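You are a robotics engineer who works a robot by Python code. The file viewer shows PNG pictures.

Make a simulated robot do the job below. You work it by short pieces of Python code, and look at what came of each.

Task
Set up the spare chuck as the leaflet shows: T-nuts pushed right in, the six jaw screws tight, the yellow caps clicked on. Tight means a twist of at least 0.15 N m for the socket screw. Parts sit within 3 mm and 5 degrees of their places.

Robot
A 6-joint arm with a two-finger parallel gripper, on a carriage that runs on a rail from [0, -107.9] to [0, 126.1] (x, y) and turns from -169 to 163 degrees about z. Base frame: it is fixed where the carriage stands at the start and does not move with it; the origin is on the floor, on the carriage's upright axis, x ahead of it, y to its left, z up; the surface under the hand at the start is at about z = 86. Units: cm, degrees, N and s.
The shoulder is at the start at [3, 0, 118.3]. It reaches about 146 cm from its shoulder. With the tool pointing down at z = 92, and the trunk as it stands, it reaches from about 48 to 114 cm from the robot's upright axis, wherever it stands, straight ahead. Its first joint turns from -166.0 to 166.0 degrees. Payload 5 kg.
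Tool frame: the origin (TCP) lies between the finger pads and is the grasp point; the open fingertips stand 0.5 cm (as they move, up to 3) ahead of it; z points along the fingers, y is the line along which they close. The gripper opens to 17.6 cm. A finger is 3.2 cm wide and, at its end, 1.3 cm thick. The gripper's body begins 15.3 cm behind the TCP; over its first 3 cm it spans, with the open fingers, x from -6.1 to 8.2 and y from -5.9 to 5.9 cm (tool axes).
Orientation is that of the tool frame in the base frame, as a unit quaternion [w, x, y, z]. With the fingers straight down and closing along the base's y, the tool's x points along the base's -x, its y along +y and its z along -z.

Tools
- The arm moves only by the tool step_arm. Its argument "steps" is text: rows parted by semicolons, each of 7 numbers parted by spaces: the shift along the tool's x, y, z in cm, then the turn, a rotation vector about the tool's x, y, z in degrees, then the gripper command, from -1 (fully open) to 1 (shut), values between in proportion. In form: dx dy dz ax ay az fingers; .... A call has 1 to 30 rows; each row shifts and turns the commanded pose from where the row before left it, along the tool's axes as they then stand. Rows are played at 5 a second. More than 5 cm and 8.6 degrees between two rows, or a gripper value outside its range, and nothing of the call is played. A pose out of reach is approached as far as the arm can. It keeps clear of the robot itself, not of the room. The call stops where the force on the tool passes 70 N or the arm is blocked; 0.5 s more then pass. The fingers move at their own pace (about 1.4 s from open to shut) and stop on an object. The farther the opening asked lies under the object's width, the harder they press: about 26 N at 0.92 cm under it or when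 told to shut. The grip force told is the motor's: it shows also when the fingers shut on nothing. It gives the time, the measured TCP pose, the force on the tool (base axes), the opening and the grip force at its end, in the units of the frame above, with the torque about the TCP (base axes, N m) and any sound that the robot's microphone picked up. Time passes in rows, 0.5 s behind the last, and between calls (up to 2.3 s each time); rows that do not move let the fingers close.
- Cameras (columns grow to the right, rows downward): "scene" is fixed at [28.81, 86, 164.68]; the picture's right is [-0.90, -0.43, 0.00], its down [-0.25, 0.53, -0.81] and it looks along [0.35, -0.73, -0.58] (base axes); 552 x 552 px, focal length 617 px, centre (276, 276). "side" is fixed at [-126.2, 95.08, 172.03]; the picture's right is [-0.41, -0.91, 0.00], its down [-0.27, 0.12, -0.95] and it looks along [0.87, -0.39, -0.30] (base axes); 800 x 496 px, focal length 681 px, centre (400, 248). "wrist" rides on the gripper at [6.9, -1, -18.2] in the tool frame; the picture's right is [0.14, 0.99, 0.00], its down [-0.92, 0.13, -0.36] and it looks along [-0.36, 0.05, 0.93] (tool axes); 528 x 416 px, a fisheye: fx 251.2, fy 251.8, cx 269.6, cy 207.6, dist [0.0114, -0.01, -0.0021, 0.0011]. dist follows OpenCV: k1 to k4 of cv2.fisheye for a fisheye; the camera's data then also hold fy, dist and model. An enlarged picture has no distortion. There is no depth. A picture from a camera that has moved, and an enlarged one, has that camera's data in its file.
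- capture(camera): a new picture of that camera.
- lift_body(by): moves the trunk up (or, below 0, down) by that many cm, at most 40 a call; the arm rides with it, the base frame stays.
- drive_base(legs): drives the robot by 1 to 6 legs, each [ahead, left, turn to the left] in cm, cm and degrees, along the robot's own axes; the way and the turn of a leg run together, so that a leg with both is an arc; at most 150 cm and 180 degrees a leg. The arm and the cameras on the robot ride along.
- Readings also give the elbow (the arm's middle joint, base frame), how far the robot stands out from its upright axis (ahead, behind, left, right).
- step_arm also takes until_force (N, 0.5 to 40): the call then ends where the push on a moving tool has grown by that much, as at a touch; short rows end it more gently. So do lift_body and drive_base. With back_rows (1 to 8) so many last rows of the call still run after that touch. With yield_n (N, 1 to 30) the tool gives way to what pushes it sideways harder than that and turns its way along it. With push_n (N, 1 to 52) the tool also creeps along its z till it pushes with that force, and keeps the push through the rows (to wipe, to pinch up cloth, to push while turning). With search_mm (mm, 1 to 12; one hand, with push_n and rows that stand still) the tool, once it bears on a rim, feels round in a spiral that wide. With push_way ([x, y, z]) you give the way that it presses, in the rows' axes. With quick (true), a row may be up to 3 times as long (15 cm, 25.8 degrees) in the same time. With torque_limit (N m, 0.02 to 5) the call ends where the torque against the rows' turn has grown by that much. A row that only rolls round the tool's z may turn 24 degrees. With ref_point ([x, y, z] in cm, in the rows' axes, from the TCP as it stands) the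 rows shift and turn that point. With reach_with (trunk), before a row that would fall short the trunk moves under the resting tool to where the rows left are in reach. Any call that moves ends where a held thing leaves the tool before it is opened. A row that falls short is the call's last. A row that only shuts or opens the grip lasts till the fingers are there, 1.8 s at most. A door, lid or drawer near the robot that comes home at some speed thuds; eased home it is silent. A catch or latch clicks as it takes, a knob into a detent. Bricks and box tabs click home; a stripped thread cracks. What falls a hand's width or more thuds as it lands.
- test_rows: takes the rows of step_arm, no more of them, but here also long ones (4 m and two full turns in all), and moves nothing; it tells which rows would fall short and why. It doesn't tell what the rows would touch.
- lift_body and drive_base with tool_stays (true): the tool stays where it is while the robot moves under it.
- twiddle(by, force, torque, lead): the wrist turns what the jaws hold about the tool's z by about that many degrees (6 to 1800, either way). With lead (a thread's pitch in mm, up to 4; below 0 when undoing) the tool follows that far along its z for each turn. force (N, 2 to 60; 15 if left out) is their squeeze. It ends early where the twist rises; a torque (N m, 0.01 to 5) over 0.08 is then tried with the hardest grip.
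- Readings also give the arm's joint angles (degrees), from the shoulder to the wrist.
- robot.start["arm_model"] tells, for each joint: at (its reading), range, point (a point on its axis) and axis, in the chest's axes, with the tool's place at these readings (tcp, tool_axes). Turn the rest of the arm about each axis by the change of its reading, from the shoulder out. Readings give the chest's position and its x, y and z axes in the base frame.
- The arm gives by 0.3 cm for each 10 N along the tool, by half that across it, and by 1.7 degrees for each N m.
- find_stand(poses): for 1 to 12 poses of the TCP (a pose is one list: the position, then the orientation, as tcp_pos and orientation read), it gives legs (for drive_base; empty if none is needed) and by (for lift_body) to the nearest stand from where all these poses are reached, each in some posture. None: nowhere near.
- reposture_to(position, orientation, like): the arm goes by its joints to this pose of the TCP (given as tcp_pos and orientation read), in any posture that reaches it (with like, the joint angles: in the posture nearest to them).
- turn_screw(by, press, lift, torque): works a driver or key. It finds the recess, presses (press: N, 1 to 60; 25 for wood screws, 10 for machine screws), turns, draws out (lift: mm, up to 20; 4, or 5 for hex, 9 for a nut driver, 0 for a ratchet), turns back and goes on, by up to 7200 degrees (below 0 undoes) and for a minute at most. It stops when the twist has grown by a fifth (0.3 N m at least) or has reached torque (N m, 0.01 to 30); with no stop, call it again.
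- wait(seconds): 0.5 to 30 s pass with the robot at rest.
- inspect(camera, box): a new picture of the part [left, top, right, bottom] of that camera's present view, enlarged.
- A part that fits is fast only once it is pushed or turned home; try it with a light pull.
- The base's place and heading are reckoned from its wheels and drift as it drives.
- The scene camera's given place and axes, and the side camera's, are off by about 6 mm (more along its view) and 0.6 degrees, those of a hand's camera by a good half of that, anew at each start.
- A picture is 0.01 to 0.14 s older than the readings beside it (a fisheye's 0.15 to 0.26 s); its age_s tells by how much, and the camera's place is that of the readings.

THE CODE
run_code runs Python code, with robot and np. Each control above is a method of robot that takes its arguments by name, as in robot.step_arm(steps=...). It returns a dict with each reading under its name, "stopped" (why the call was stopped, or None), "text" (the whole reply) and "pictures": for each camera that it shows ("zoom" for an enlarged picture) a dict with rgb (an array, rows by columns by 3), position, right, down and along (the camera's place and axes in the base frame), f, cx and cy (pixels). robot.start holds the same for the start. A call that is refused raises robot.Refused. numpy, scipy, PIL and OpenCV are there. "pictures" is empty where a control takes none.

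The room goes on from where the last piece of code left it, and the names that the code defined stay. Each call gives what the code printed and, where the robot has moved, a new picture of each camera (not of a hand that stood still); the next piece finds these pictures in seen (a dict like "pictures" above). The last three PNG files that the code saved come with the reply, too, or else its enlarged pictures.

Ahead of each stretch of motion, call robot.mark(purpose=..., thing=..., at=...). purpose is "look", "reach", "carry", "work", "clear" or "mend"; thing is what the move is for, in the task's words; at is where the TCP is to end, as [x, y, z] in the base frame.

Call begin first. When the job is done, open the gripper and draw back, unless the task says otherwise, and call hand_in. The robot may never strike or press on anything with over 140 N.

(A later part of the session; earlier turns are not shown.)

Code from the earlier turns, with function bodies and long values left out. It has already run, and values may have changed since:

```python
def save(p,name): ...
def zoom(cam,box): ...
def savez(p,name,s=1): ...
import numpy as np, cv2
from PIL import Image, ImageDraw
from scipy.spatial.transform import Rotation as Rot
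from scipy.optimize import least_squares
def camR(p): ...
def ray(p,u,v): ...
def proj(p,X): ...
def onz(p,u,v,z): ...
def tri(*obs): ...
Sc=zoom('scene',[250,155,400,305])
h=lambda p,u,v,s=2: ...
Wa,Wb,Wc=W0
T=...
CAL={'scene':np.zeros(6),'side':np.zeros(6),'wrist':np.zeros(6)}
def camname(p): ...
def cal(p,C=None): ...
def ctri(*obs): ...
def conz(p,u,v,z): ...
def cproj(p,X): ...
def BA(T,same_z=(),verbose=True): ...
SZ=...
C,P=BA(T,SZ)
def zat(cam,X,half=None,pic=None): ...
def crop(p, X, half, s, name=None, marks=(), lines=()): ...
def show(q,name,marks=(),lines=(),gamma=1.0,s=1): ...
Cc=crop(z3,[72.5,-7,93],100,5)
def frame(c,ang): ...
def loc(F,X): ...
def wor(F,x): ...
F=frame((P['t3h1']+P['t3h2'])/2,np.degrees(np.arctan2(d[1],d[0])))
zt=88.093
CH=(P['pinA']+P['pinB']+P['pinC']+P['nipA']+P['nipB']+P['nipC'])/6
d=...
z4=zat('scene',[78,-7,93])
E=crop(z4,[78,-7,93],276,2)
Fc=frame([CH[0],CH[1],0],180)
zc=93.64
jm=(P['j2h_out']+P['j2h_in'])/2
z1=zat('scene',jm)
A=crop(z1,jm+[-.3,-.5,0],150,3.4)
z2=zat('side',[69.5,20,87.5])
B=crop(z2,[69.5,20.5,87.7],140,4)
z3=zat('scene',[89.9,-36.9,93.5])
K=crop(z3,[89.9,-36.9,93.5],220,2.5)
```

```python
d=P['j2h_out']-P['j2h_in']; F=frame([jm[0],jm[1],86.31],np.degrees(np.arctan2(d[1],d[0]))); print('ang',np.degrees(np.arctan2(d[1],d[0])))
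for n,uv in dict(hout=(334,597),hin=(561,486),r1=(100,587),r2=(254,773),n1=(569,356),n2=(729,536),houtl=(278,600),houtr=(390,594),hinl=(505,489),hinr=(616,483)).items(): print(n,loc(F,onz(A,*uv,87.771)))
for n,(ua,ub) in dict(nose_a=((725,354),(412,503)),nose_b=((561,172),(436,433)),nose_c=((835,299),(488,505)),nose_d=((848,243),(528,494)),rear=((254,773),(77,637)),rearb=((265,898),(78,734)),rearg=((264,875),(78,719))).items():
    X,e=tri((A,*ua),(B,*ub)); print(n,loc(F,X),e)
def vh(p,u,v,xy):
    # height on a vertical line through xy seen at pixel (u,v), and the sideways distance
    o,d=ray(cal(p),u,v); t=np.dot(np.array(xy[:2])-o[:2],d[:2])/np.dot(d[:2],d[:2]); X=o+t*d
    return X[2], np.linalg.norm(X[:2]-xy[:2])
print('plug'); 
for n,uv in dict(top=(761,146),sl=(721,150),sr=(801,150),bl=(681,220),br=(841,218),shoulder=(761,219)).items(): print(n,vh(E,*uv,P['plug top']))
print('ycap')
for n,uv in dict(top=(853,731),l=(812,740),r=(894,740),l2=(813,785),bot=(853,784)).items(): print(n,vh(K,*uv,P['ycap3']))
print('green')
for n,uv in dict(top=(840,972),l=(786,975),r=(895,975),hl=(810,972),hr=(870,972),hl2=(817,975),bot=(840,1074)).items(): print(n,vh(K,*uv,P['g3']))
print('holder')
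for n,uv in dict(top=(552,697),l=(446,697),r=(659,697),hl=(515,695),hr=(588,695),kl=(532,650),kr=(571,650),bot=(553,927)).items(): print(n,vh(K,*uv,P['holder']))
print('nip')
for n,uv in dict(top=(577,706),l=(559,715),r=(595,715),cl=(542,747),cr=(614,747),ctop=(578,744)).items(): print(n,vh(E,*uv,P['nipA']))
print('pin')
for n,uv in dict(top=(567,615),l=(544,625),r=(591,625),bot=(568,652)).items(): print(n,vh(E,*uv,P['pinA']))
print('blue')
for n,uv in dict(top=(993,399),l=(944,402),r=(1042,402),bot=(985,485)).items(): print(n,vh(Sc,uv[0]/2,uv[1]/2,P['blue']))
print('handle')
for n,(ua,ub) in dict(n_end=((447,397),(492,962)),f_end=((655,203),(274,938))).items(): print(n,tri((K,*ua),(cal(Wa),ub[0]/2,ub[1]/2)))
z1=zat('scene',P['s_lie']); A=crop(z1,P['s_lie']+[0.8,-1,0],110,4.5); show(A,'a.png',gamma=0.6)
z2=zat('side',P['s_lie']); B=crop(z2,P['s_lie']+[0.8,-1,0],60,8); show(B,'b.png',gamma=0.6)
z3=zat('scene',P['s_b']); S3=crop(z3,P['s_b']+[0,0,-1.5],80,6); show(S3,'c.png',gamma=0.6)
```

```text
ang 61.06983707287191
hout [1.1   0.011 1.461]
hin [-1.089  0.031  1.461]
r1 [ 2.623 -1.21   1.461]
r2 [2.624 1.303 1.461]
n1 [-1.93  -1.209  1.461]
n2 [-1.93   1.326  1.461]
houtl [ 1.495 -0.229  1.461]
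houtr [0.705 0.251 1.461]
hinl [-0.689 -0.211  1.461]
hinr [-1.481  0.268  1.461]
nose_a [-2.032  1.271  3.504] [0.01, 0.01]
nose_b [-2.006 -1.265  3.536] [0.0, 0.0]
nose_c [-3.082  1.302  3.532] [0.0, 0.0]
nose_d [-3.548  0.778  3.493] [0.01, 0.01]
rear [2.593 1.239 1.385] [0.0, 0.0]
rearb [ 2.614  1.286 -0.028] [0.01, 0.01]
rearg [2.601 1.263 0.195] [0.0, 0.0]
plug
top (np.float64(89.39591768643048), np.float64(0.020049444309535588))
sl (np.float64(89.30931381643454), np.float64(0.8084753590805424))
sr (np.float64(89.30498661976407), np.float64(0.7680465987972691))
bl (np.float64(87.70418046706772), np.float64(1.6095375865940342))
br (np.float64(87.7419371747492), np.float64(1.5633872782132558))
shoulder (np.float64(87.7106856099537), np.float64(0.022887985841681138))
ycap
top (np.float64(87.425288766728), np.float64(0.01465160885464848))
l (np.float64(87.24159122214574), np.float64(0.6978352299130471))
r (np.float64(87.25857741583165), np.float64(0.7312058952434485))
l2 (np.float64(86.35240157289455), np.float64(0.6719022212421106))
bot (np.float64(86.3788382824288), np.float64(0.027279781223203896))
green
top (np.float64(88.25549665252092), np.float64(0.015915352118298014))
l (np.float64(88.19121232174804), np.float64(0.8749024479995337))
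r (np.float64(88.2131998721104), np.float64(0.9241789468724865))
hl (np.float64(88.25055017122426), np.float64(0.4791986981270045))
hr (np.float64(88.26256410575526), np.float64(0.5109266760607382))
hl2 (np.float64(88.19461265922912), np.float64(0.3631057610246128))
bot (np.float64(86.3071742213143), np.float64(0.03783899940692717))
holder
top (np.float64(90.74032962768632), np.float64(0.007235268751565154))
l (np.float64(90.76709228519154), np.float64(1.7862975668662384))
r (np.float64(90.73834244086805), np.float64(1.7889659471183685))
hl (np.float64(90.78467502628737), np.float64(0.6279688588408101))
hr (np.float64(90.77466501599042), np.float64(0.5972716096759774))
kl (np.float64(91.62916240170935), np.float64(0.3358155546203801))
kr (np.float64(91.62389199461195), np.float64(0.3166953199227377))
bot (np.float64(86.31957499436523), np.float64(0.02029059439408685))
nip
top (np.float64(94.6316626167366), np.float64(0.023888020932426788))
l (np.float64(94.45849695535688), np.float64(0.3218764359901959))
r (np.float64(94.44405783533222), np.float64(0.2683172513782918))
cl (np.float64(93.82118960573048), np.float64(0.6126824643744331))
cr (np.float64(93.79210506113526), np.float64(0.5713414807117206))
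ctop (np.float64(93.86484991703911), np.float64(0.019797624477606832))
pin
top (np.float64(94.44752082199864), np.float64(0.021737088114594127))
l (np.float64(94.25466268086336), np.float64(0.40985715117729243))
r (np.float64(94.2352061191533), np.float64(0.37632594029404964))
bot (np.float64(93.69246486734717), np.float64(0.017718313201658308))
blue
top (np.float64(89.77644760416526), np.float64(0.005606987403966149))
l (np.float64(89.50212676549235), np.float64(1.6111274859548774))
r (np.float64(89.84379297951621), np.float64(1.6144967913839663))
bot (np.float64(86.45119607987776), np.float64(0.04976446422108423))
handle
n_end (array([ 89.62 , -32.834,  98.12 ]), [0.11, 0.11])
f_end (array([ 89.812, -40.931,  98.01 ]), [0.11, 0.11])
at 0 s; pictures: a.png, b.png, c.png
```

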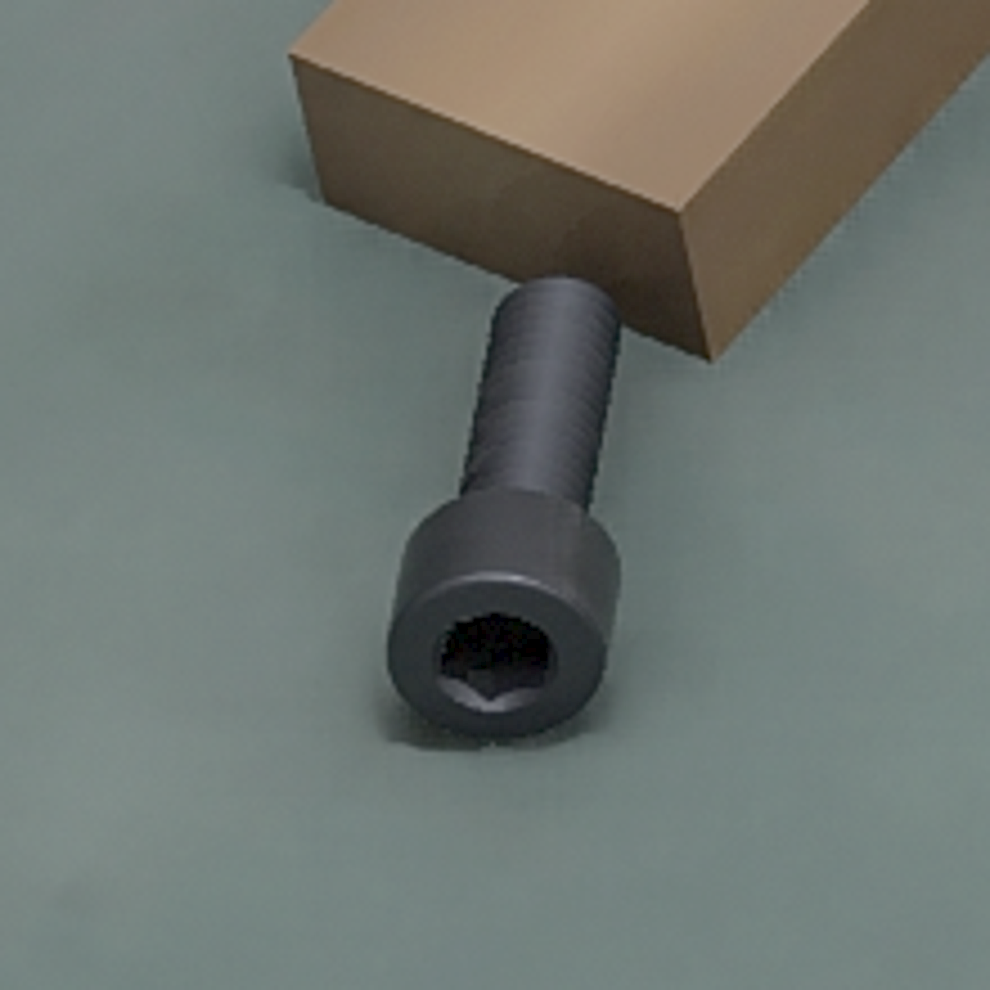

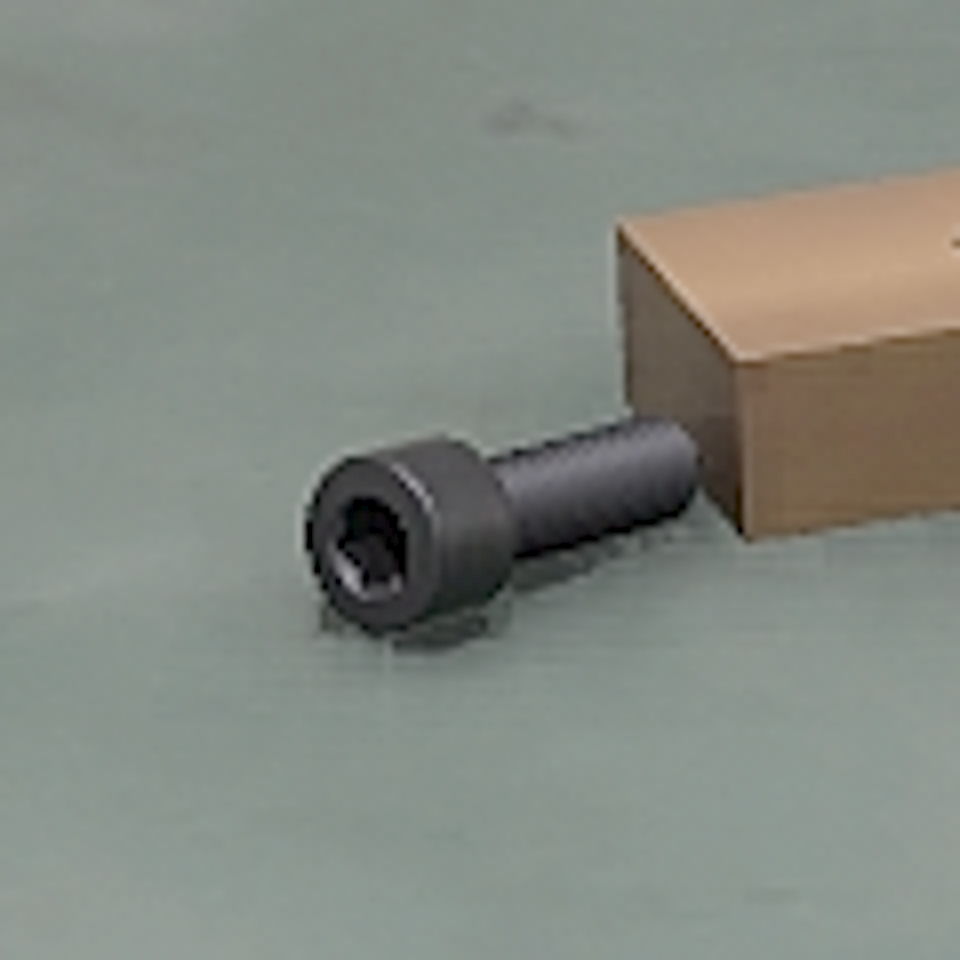

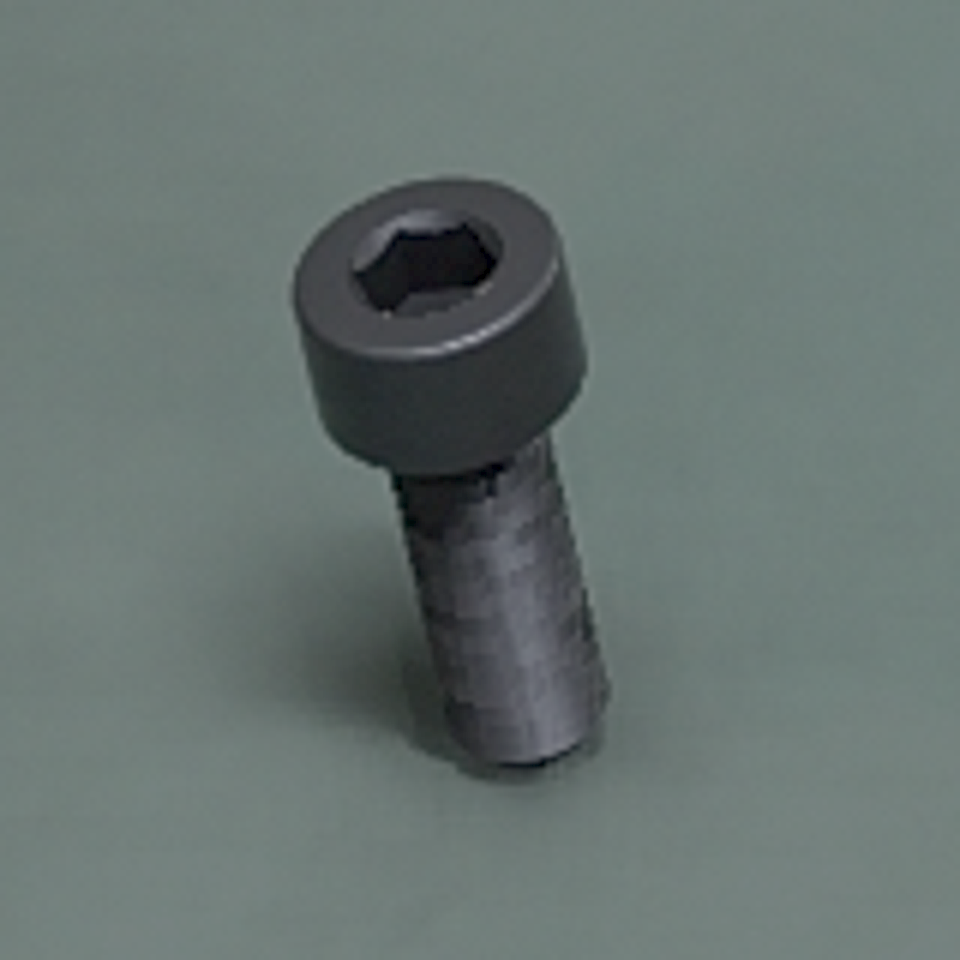

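```python
lib3 = r'''
R0=np.diag([-1.,1,-1])
def Rz(a): return Rot.from_euler('z',a,degrees=True).as_matrix()
def Rdown(psi): return Rz(psi)@R0
def q2R(q): return Rot.from_quat([q[1],q[2],q[3],q[0]]).as_matrix()
def R2q(R):
    x,y,z,w=Rot.from_matrix(R).as_quat(); return [w,x,y,z]
def yaw(R):
    return np.degrees(np.arctan2(-R[0,1],R[1,1]))
def gcmd(w): return float(np.clip(1-2*w/17.6,-1,1))
class St: pass
if 'S' not in globals() or not hasattr(S,'p'):
    S=St(); S.last=robot.start; S.p=np.array(robot.start['tcp_pos'],float); S.R=q2R(robot.start['orientation']); S.g=-1.; S.cp=S.p.copy(); S.cR=S.R.copy(); S.log=[]
def took(r,quiet=False):
    S.last=r; S.p=np.array(r['tcp_pos'],float); S.R=q2R(r['orientation'])
    tilt=np.degrees(np.arccos(np.clip(-S.R[2,2],-1,1)))
    extra=[l for l in r['text'].split('\n') if not any(l.startswith(k) for k in ('clock','tcp_pos','orientation','wrist_force','moment','width','grasp_force','joint angles','elbow','trunk travel','robot x','stands out','chest'))]
    if not quiet: print('t=%.1f'%r['clock'],'p',S.p,'yaw %.2f tilt %.2f'%(yaw(S.R),tilt),'F',r['wrist_force'],'M',r['moment'],'w',r['width'],'gf',r['grasp_force'],'q7',r['joint angles'][-1],'| stop:',r['stopped'],'|',' '.join(extra))
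    return r
def resync():
    S.cp=S.p.copy(); S.cR=S.R.copy()
def torows(poses,p0=None,R_0=None):
    p=S.cp if p0 is None else p0; R=S.cR if R_0 is None else R_0; rows=[]
    for (p1,R1,g) in poses:
        d=R.T@(np.asarray(p1)-p); a=np.degrees(Rot.from_matrix(R.T@R1).as_rotvec())
        rows.append('%.4f %.4f %.4f %.4f %.4f %.4f %.4f'%(*d,*a,g)); p=np.asarray(p1,float); R=R1
    return rows
def plan(wps,v=3.6,w=7.5,rc=3.0,acc=1.2,vend=None):
    # wps: list of (p,R,g); R or g None = as before. Rounded corners, eased speed. Returns row poses.
    Ps=[S.cp.copy()]; Rs=[S.cR.copy()]; Gs=[S.g]
    for p,R,g in wps:
        Ps.append(np.array(p,float)); Rs.append(Rs[-1] if R is None else R); Gs.append(Gs[-1] if g is None else g)
    dP=[Ps[0]];dR=[Rs[0]];dG=[Gs[0]]
    ds=0.05
    for i in range(len(Ps)-1):
        rv=Rot.from_matrix(Rs[i].T@Rs[i+1]).as_rotvec()
        L=max(np.linalg.norm(Ps[i+1]-Ps[i]),np.degrees(np.linalg.norm(rv))*v/w,1e-3); n=max(1,int(np.ceil(L/ds)))
        for k in range(1,n+1):
            t=k/n; dP.append(Ps[i]+t*(Ps[i+1]-Ps[i])); dR.append(Rs[i]@Rot.from_rotvec(rv*t).as_matrix()); dG.append(Gs[i]+t*(Gs[i+1]-Gs[i]))
    dP=np.array(dP); N=len(dP); h=int(rc/ds)
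    if h>0 and len(wps)>1:
        cs=np.vstack([np.zeros(3),np.cumsum(dP,0)]); sm=dP.copy()
        for i in range(N):
            k=min(h,i,N-1-i); sm[i]=(cs[i+k+1]-cs[i-k])/(2*k+1)
        dP=sm
    Ltot=(N-1)*ds
    n=1
    while True:
        sp=np.array([min(v,acc*(k+0.7),(acc if vend is None else vend)*(n-k-0.3)) for k in range(n)])
        if sp.sum()>=Ltot: break
        n+=1
    s=np.cumsum(sp)/sp.sum()*(N-1)
    out=[]
    for x in s:
        i=min(int(x),N-2); t=x-i
        rv=Rot.from_matrix(dR[i].T@dR[i+1]).as_rotvec()
        out.append((dP[i]*(1-t)+dP[i+1]*t,dR[i]@Rot.from_rotvec(rv*t).as_matrix(),dG[i]*(1-t)+dG[i+1]*t))
    return out
def play(poses,**kw):
    r=None
    for i in range(0,len(poses),30):
        part=poses[i:i+30]
        r=robot.step_arm(steps='; '.join(torows(part)),**kw); took(r)
        S.cp,S.cR,S.g=np.array(part[-1][0],float),part[-1][1],part[-1][2]
        if r['stopped'] or 'push_n' in kw or 'yield_n' in kw:
            resync(); break
    return r
def go(wps,hold=0,v=3.6,w=7.5,rc=3.0,acc=1.2,vend=None,**kw):
    ps=plan(wps,v,w,rc,acc,vend); ps+= [ps[-1]]*hold
    return play(ps,**kw)
def grip(g,n=1,**kw):
    return play([(S.cp,S.cR,g)]*n,**kw)
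def test(wps):
    return robot.test_rows(steps='; '.join(torows([(np.array(p,float),R,0) for p,R in wps])))['text']
def mark(purpose,thing,at): robot.mark(purpose=purpose,thing=thing,at=[round(float(x),2) for x in at])
'''
open('lib3.py','w').write(lib3); exec(lib3)
sp=robot.start['pictures']
for n,(a,b) in dict(tl=((19,208),(316,199.5)),tr=((150,124),(415,188)),bl=((115,343),(333,278.5))).items():
    print(n,ctri((sp['scene'],*a),(sp['side'],*b)))
print('br',conz(sp['scene'],216,236,86.4),conz(Wa,738/2,1007/2,86.5))
print('foot',conz(sp['scene'],36,321,86.4))
print(test([([83.19,-26.14,97],Rdown(0))]))
print(len(plan([([83.19,-26.14,97],Rdown(0),gcmd(3.2))])))
```

```text
tl (array([109.887,  21.942, 112.583]), [0.12, 0.12])
tr (array([111.53 , -19.181, 112.823]), [0.03, 0.03])
bl (array([94.974, 21.155, 86.533]), [0.18, 0.18])
br [ 97.408 -20.907  86.4  ] [ 97.073 -20.373  86.5  ]
foot [113.516  22.333  86.4  ]
every row is in reach
9
at 0 s; pictures: scene, wrist, side
```

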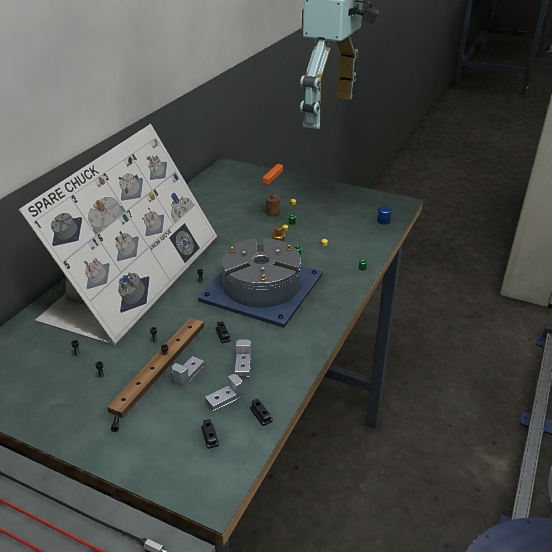

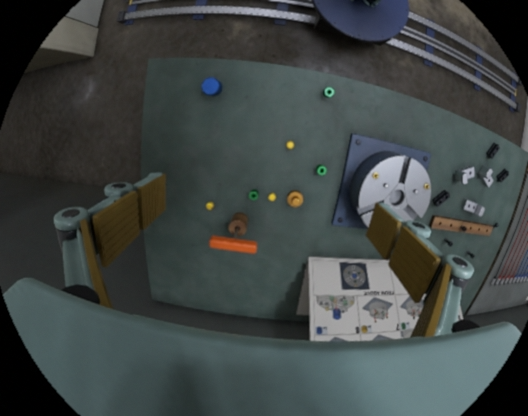

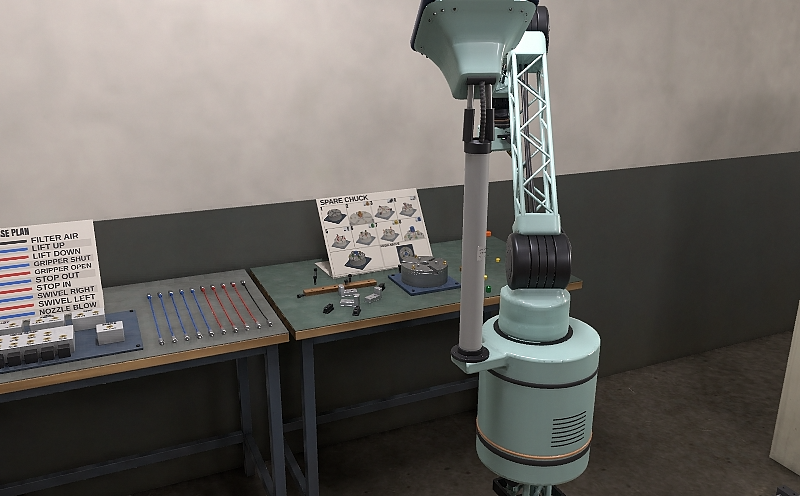

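```python
tg=np.array([83.19,-26.14,96.0])
mark('reach','brass centre plug',[83.19,-26.14,91])
ps=plan([(tg,Rdown(0),None)],v=3.0)
ps=[(p,R,gcmd(3.0)) for p,R,g in ps]
r=play(ps)
print(r['text']); print(r['pictures']['wrist']['position'], S.cp)
```

```text
t=2.7 p [ 83.33 -26.26  96.12] yaw -0.00 tilt 0.00 F [-0.1, 0.3, -0.2] M [-0.01, -0.02, -0.01] w 3.04 gf 0.1 q7 -18.1 | stop: None | joints allow a turn about the tool's z of: [190.0, -150.0]
clock: 2.7
tcp_pos: [83.33, -26.26, 96.12]
orientation: [0.0, 0.0, 1.0, 0.0]
wrist_force: [-0.1, 0.3, -0.2]
moment: [-0.01, -0.02, -0.01]
width: 3.04
grasp_force: 0.1
joint angles: [18.1, 45.1, 0.0, 92.2, 0.1, 42.7, -18.1]
elbow: [50.01, -15.27, 160.75]
joints allow a turn about the tool's z of: [190.0, -150.0]
trunk travel left (down, up): [-15.0, 20.0]
robot x, y, heading: [-0.17, 0.31, -0.0]
stands out: [90.0, 24.7, 149.1, 130.9]
chest position: [0.04, 0.11, 118.2]
chest axes: [[1.0, 0.0, 0.0], [0.0, 1.0, 0.0], [0.0, 0.0, 1.0]]
Traceback (most recent call last):
  File "code13", line 7, in <module>
    print(r['text']); print(r['pictures']['wrist']['position'], S.cp)
                            ~~~~~~~~~~~~~^^^^^^^^^
KeyError: 'wrist'
at 3 s; pictures: scene, wrist, side
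```

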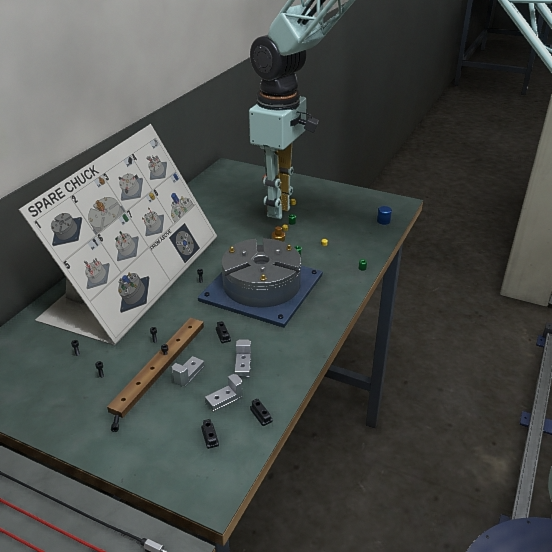

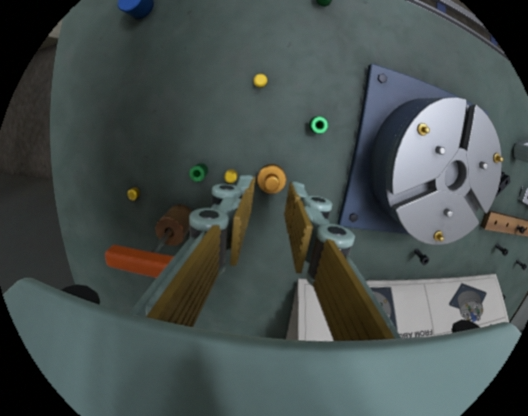

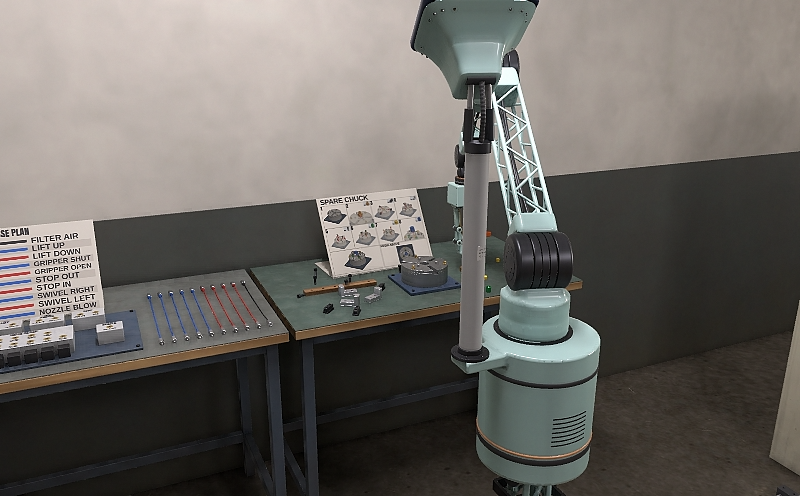

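```python
print(seen['wrist']['position'], S.p, S.R.T@(seen['wrist']['position']-S.p))
W1a=zoom('wrist',[222,130,322,230]); savez(W1a,'a.png',2)
W1b=zoom('wrist',[400,105,520,255]); savez(W1b,'b.png',2)
S1=zoom('scene',[235,160,327,252]); savez(S1,'c.png',2)
print(W1a['position'],W1b['position'])
```

```text
[ 76.34 -27.03 114.31] [ 83.33 -26.26  96.12] [  6.99  -0.77 -18.19]
[ 76.34 -27.03 114.31] [ 76.34 -27.03 114.31]
at 3 s; pictures: a.png, b.png, c.png
```

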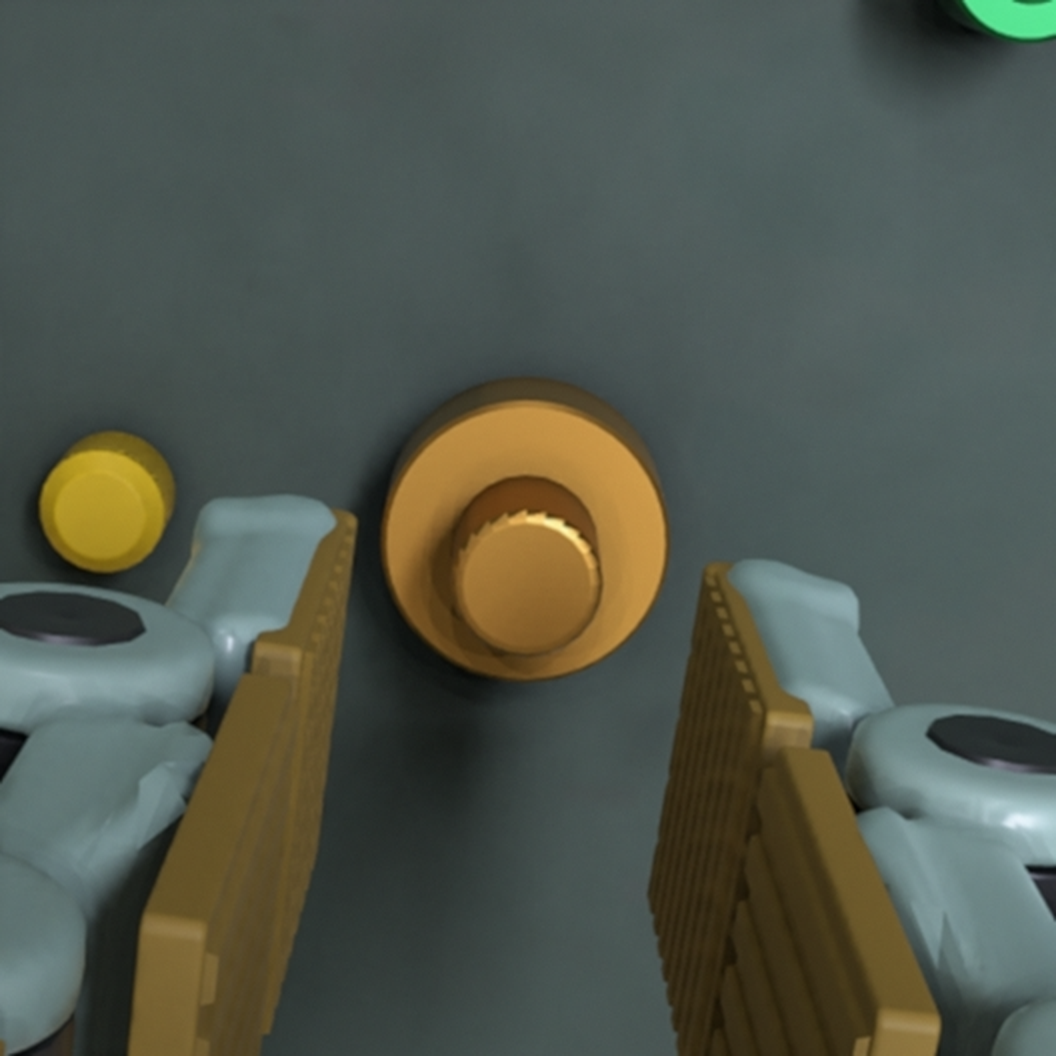

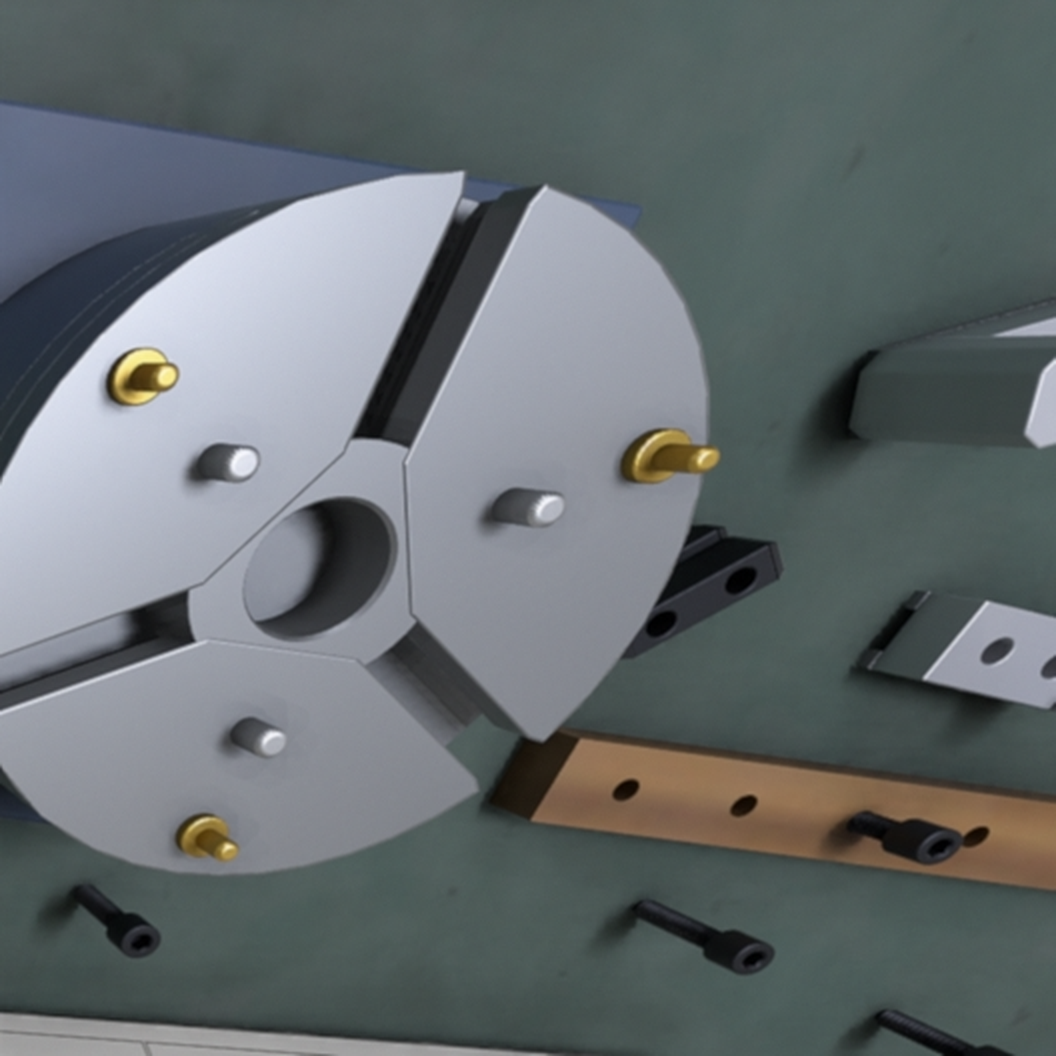

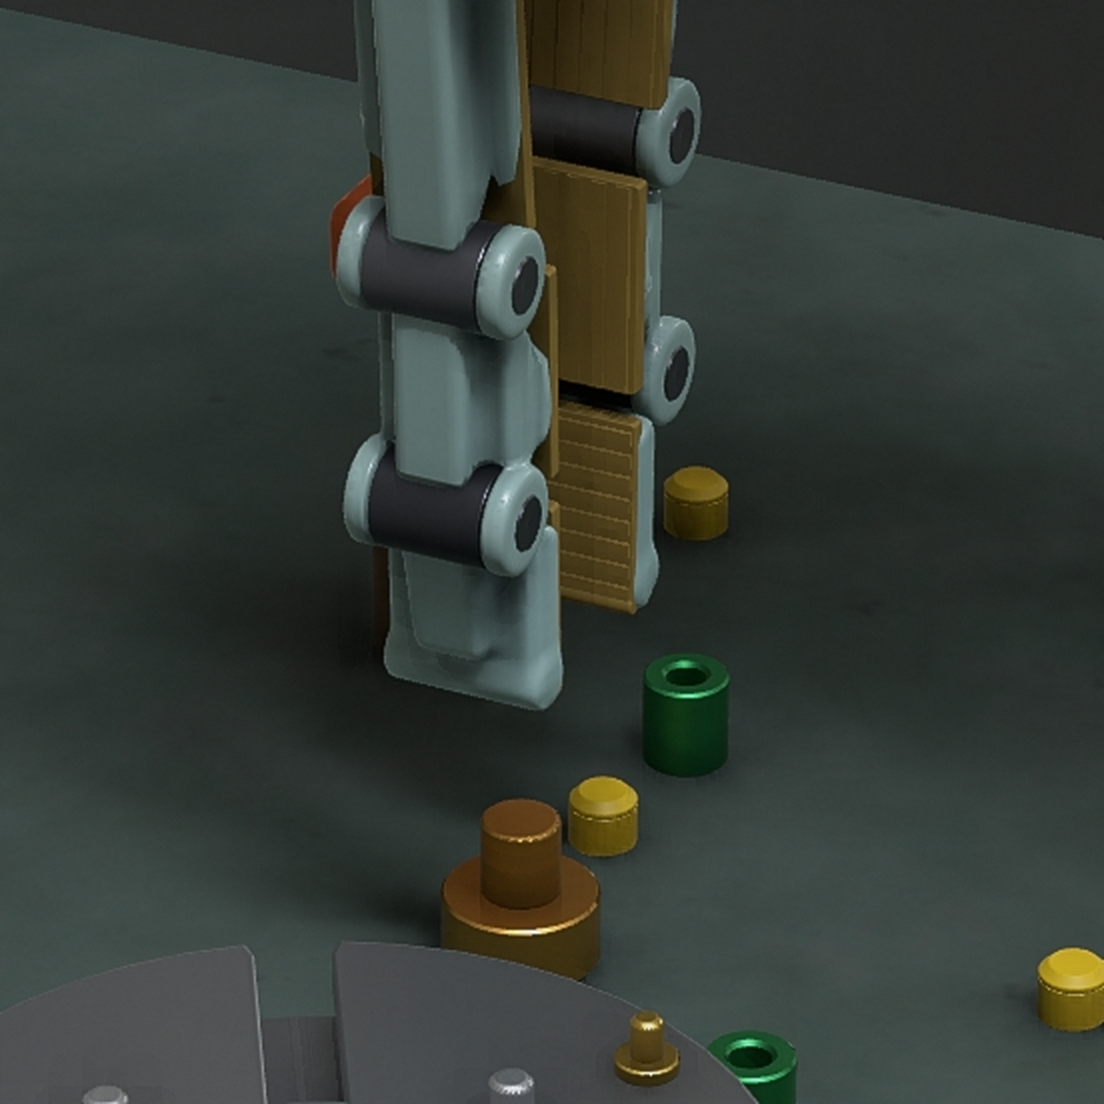

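```python
AM=robot.start['arm_model']
def FK(q):
    p=np.array(AM['tcp'],float); R=np.array(AM['tool_axes'],float).T
    for i in reversed(range(7)):
        ax=np.array(AM['axis'][i],float)
        if np.linalg.norm(ax)<.5: continue
        Ri=Rot.from_rotvec(ax/np.linalg.norm(ax)*np.radians(q[i]-AM['at'][i])).as_matrix(); c=np.array(AM['point'][i])
        p=c+Ri@(p-c); R=Ri@R
    return p+[0,0,118.3],R
print(FK(S.last['joint angles'])[0])
for k,(p,u,v) in {'plug top':(W1a,527,586),'ycap2':(W1a,102,512),'pinA':(W1b,546,508),'pinB':(W1b,241,462),'pinC':(W1b,270,742),'nipA':(W1b,709,457),'nipB':(W1b,166,376),'nipC':(W1b,227,851),'bore':(W1b,320,567),'t1h1':(W1b,662,623),'t1h2':(W1b,741,580),'j3h_out':(W1b,997,651),'rack1':(W1b,626,790),'rack2':(W1b,744,805),'s_rack':(W1b,937,846),'s_a':(W1b,753,958),'s_d':(W1b,141,941)}.items():
    print(k,cproj(p,P[k])*2,(u,v)); T[k].append((p,u/2,v/2))
T['plug top'].append((S1,521/2,817/2)); T['ycap2'].append((S1,603/2,790/2))
def viewkey(p): return tuple(np.round(p['position'],2))
VOFF={}
def cal(p,C=None,V=None):
    if p.get('caled'): return p
    C=CAL if C is None else C; V=VOFF if V is None else V
    cn=camname(p); c=C[cn]; R=camR(p); q=dict(p)
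    q['position']=np.array(p['position'],float)+R@c[:3]
    R2=R@Rot.from_rotvec(np.radians(c[3:])).as_matrix()
    if cn=='wrist' and viewkey(p) in V:
        o=V[viewkey(p)]; q['position']=q['position']+o[:3]; R2=Rot.from_rotvec(np.radians(o[3:])).as_matrix()@R2
    q['right'],q['down'],q['along']=R2[:,0],R2[:,1],R2[:,2]; q['caled']=True; q['cam']=cn
    return q
def BA(T,same_z=(),sv=0.05,sr=0.03,dist=()):
    from scipy.sparse import lil_matrix
    names=list(T); X0=np.array([ctri(*T[k])[0] for k in names]); ix={k:i for i,k in enumerate(names)}
    views=sorted({viewkey(p) for k in names for p,u,v in T[k] if camname(p)=='wrist'})
    nv=len(views); pics={}
    for k in names:
        for p,u,v in T[k]: pics.setdefault(id(p),(p,[],[])); pics[id(p)][1].append(ix[k]); pics[id(p)][2].append((u,v))
    def unpack(x):
        return {'scene':x[:6],'side':x[6:12],'wrist':x[12:18]}, dict(zip(views,x[18:18+6*nv].reshape(-1,6))), x[18+6*nv:].reshape(-1,3)
    def res(x):
        C,V,X=unpack(x); r=[]
        for p,ii,uv in pics.values(): r.append(((proj(cal(p,C,V),X[ii])-np.array(uv))/0.5).ravel())
        for g in same_z:
            zs=X[[ix[k] for k in g],2]; r.append((zs-zs.mean())/0.01)
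        for a,b,L in dist: r.append([(np.linalg.norm(X[ix[a]]-X[ix[b]])-L)/0.01])
        r+=[C['scene']/[.6,.6,1.0,.6,.6,.6],C['side']/[.6,.6,1.0,.6,.6,.6],C['wrist']/[.3,.3,.5,.35,.35,.35]]
        for o in V.values(): r.append(o/([sv]*3+[sr]*3))
        return np.concatenate(r)
    x0=np.concatenate([CAL['scene'],CAL['side'],CAL['wrist']]+[VOFF.get(k,np.zeros(6)) for k in views]+[X0.ravel()])
    s=least_squares(res,x0,loss='soft_l1',max_nfev=40)
    C,V,X=unpack(s.x)
    print('rms',np.sqrt(np.mean(s.fun**2)),C); 
    for k in V: print(np.array(k),V[k])
    return C,V,dict(zip(names,X))
C,V,P2=BA(T,SZ,sv=0.1,sr=0.05)
for k in ['plug top','bore','pinA','pinB','pinC','nipA','nipB','nipC','t3h1','rack1','rack6']: print(k,P2[k],P2[k]-P[k])
```

```text
[ 83.244 -26.195  96.153]
plug top [508.311 577.988] (527, 586)
ycap2 [ 82.288 508.057] (102, 512)
pinA [552.091 509.537] (546, 508)
pinB [242.324 463.282] (241, 462)
pinC [270.626 744.802] (270, 742)
nipA [712.103 458.509] (709, 457)
nipB [164.285 375.664] (166, 376)
nipC [225.251 854.578] (227, 851)
bore [321.941 570.751] (320, 567)
t1h1 [665.563 624.35 ] (662, 623)
t1h2 [746.429 580.763] (741, 580)
j3h_out [1004.418  651.961] (997, 651)
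rack1 [629.326 791.205] (626, 790)
rack2 [747.919 807.287] (744, 805)
s_rack [942.346 849.084] (937, 846)
s_a [755.946 960.826] (753, 958)
s_d [138.785 943.959] (141, 941)
rms 0.595807892405708 {'scene': array([-0.213,  0.393, -1.069,  0.194, -0.532, -0.03 ]), 'side': array([ 0.007,  0.592, -0.007, -0.134, -0.018, -0.175]), 'wrist': array([-0.14 ,  0.06 , -0.422,  0.348, -0.166, -0.146])}
[ 67.5  -33.4  135.65] [-0.004  0.068 -0.066 -0.01  -0.037  0.028]
[ 76.34 -27.03 114.31] [ 0.007 -0.098  0.096  0.006  0.046 -0.026]
plug top [ 83.314 -26.073  89.256] [ 0.128  0.063 -0.082]
bore [77.991 -6.976 93.42 ] [ 0.042  0.097 -0.194]
pinA [75.955 -3.44  94.255] [ 0.046  0.098 -0.189]
pinB [ 75.963 -10.549  94.253] [ 0.043  0.085 -0.188]
pinC [82.109 -7.003 94.255] [ 0.073  0.098 -0.187]
nipA [74.471 -0.899 94.495] [ 0.021  0.138 -0.159]
nipB [ 74.526 -13.056  94.49 ] [ 0.034  0.095 -0.162]
nipC [85.013 -6.98  94.492] [ 0.069  0.117 -0.162]
t3h1 [68.013 31.78  87.897] [-0.007  0.229 -0.197]
rack1 [83.996 12.019 87.492] [ 0.084  0.163 -0.201]
rack6 [83.944 33.012 87.493] [ 0.061  0.237 -0.201]
at 3 s; pictures: none, as the robot has not moved
```

```python
CAL.update(C); VOFF.update(V); P=P2
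Wq=cal(W1a); print(Wq['position'])
for n,(a,b) in dict(farTip=((634,613),(355,516)),farTop=((638,419),(302,650)),farMidTop=((642,183),(203,925)),nearMidTop=((556,268),(880,1020)),hubFar=((677,373),(62,619)),hubNear=((528,524),(1010,744))).items():
    X,e=ctri((S1,a[0]/2,a[1]/2),(W1a,b[0]/2,b[1]/2)); print(n,X,X-S.cp,e)
X=ctri((S1,634/2,613/2),(W1a,355/2,516/2))[0]
print(conz(W1a,704/2,568/2,X[2]),conz(W1a,647/2,897/2,X[2]))
```

```text
[ 76.269 -27.281 114.821]
farTip [ 81.731 -27.842  93.367] [-1.459 -1.702 -2.633] [0.05, 0.05]
farTop [ 81.707 -27.984  97.553] [-1.483 -1.844  1.553] [0.02, 0.02]
farMidTop [ 81.732 -28.135 102.476] [-1.458 -1.995  6.476] [0.02, 0.02]
nearMidTop [ 81.798 -24.464 102.379] [-1.392  1.676  6.379] [0.04, 0.04]
hubFar [ 81.654 -29.662  97.757] [-1.536 -3.522  1.757] [0.01, 0.01]
hubNear [ 81.619 -22.919  97.805] [-1.571  3.221  1.805] [0.02, 0.02]
[ 81.815 -24.757  93.367] [ 84.955 -24.756  93.367]
at 3 s; pictures: none, as the robot has not moved
```

```python
LT=2.7
S.cp=np.array([83.36,-26.30,96.07])
CAMT=S.cR.T@(Wq['position']-S.cp); print('CAMT',CAMT)
Rn=S.cR.T@camR(W1a); CAMR=Rn@Rot.from_rotvec(np.radians(CAL['wrist'][3:])).as_matrix()
pl=conz(W1a,527/2,586/2,P['plug top'][2]); print(pl)
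ZT=86.12
CH=(P['pinA']+P['pinB']+P['pinC']+P['nipA']+P['nipB']+P['nipC'])/6; print(CH)
tg=np.array([pl[0],pl[1],87.75+LT])
mark('reach','brass centre plug',tg)
go([(tg,None,None)],v=2.5)
grip(1.0)
mark('carry','brass centre plug',[CH[0],CH[1],96.4])
go([([tg[0],tg[1],100.8],None,None),([CH[0],CH[1],100.8],None,None),([CH[0],CH[1],98.4],None,None)],rc=2.5)
```

```text
CAMT [  7.091  -0.981 -18.751]
[ 83.325 -26.069  89.256]
[78.006 -6.988 94.373]
t=4.0 p [ 83.26 -25.86  90.58] yaw -0.00 tilt 0.11 F [-0.1, 0.3, 0.4] M [0.02, 0.03, -0.04] w 3.04 gf 0.2 q7 -18.0 | stop: None | joints allow a turn about the tool's z of: [190.0, -150.0]
t=4.7 p [ 83.24 -25.85  90.58] yaw -0.00 tilt 0.11 F [-0.5, 0.0, -0.2] M [0.0, -0.01, 0.02] w 1.56 gf 25.2 q7 -18.0 | stop: None | mean force: [-0.02, -0.22, 0.26] joints allow a turn about the tool's z of: [190.0, -150.0]
t=7.5 p [77.93 -6.81 98.57] yaw -0.00 tilt 0.11 F [0.0, 0.4, -2.4] M [0.01, 0.0, 0.0] w 1.56 gf 25.6 q7 -5.4 | stop: None | joints allow a turn about the tool's z of: [170.0, -160.0]
at 8 s; pictures: scene, wrist, side
```

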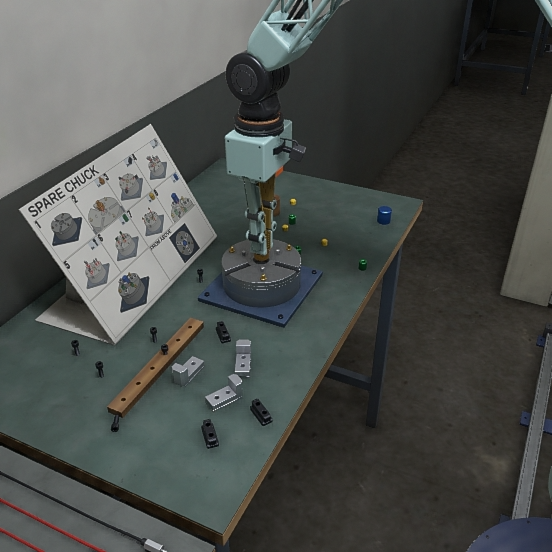

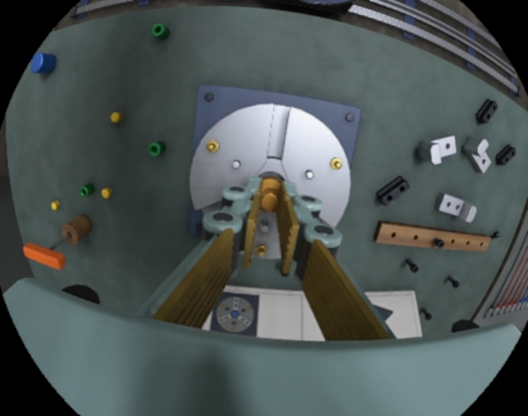

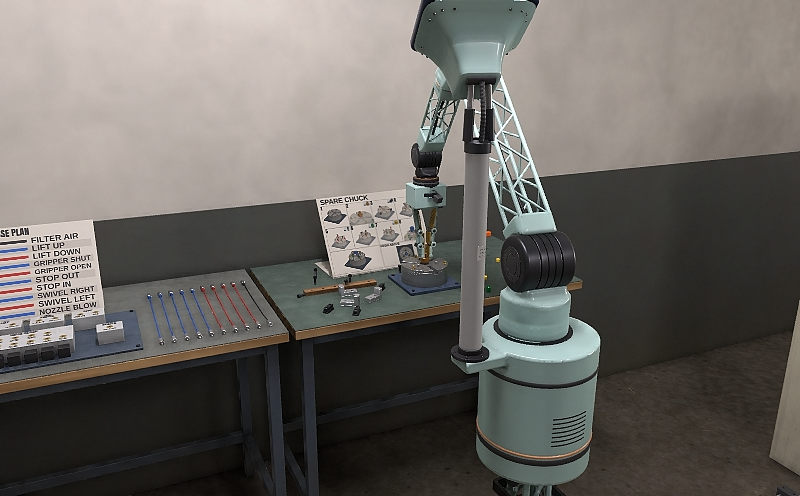

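```python
W2a=zoom('wrist',[185,95,355,265]); savez(W2a,'a.png',2)
W2b=zoom('wrist',[225,140,313,228]); savez(W2b,'b.png',2)
S2=zoom('scene',[216,210,308,302]); savez(S2,'c.png',2)
D2=zoom('side',[358,225,491,308])
W2c=zoom('wrist',[365,90,525,290]); W2d=zoom('wrist',[20,15,200,275])
print(W2a['position'],cal(W2a)['position'],S.cp+S.cR@CAMT, S.last['orientation'],W2a['right'],W2a['down'],W2a['along'])
```

```text
[ 70.95  -7.88 116.86] [ 70.872  -8.033 117.275] [ 70.915  -7.968 117.151] [0.0, 0.0, 1.0, 0.001] [-0.138  0.99   0.002] [0.923 0.128 0.363] [ 0.36   0.052 -0.932]
at 8 s; pictures: a.png, b.png, c.png
```

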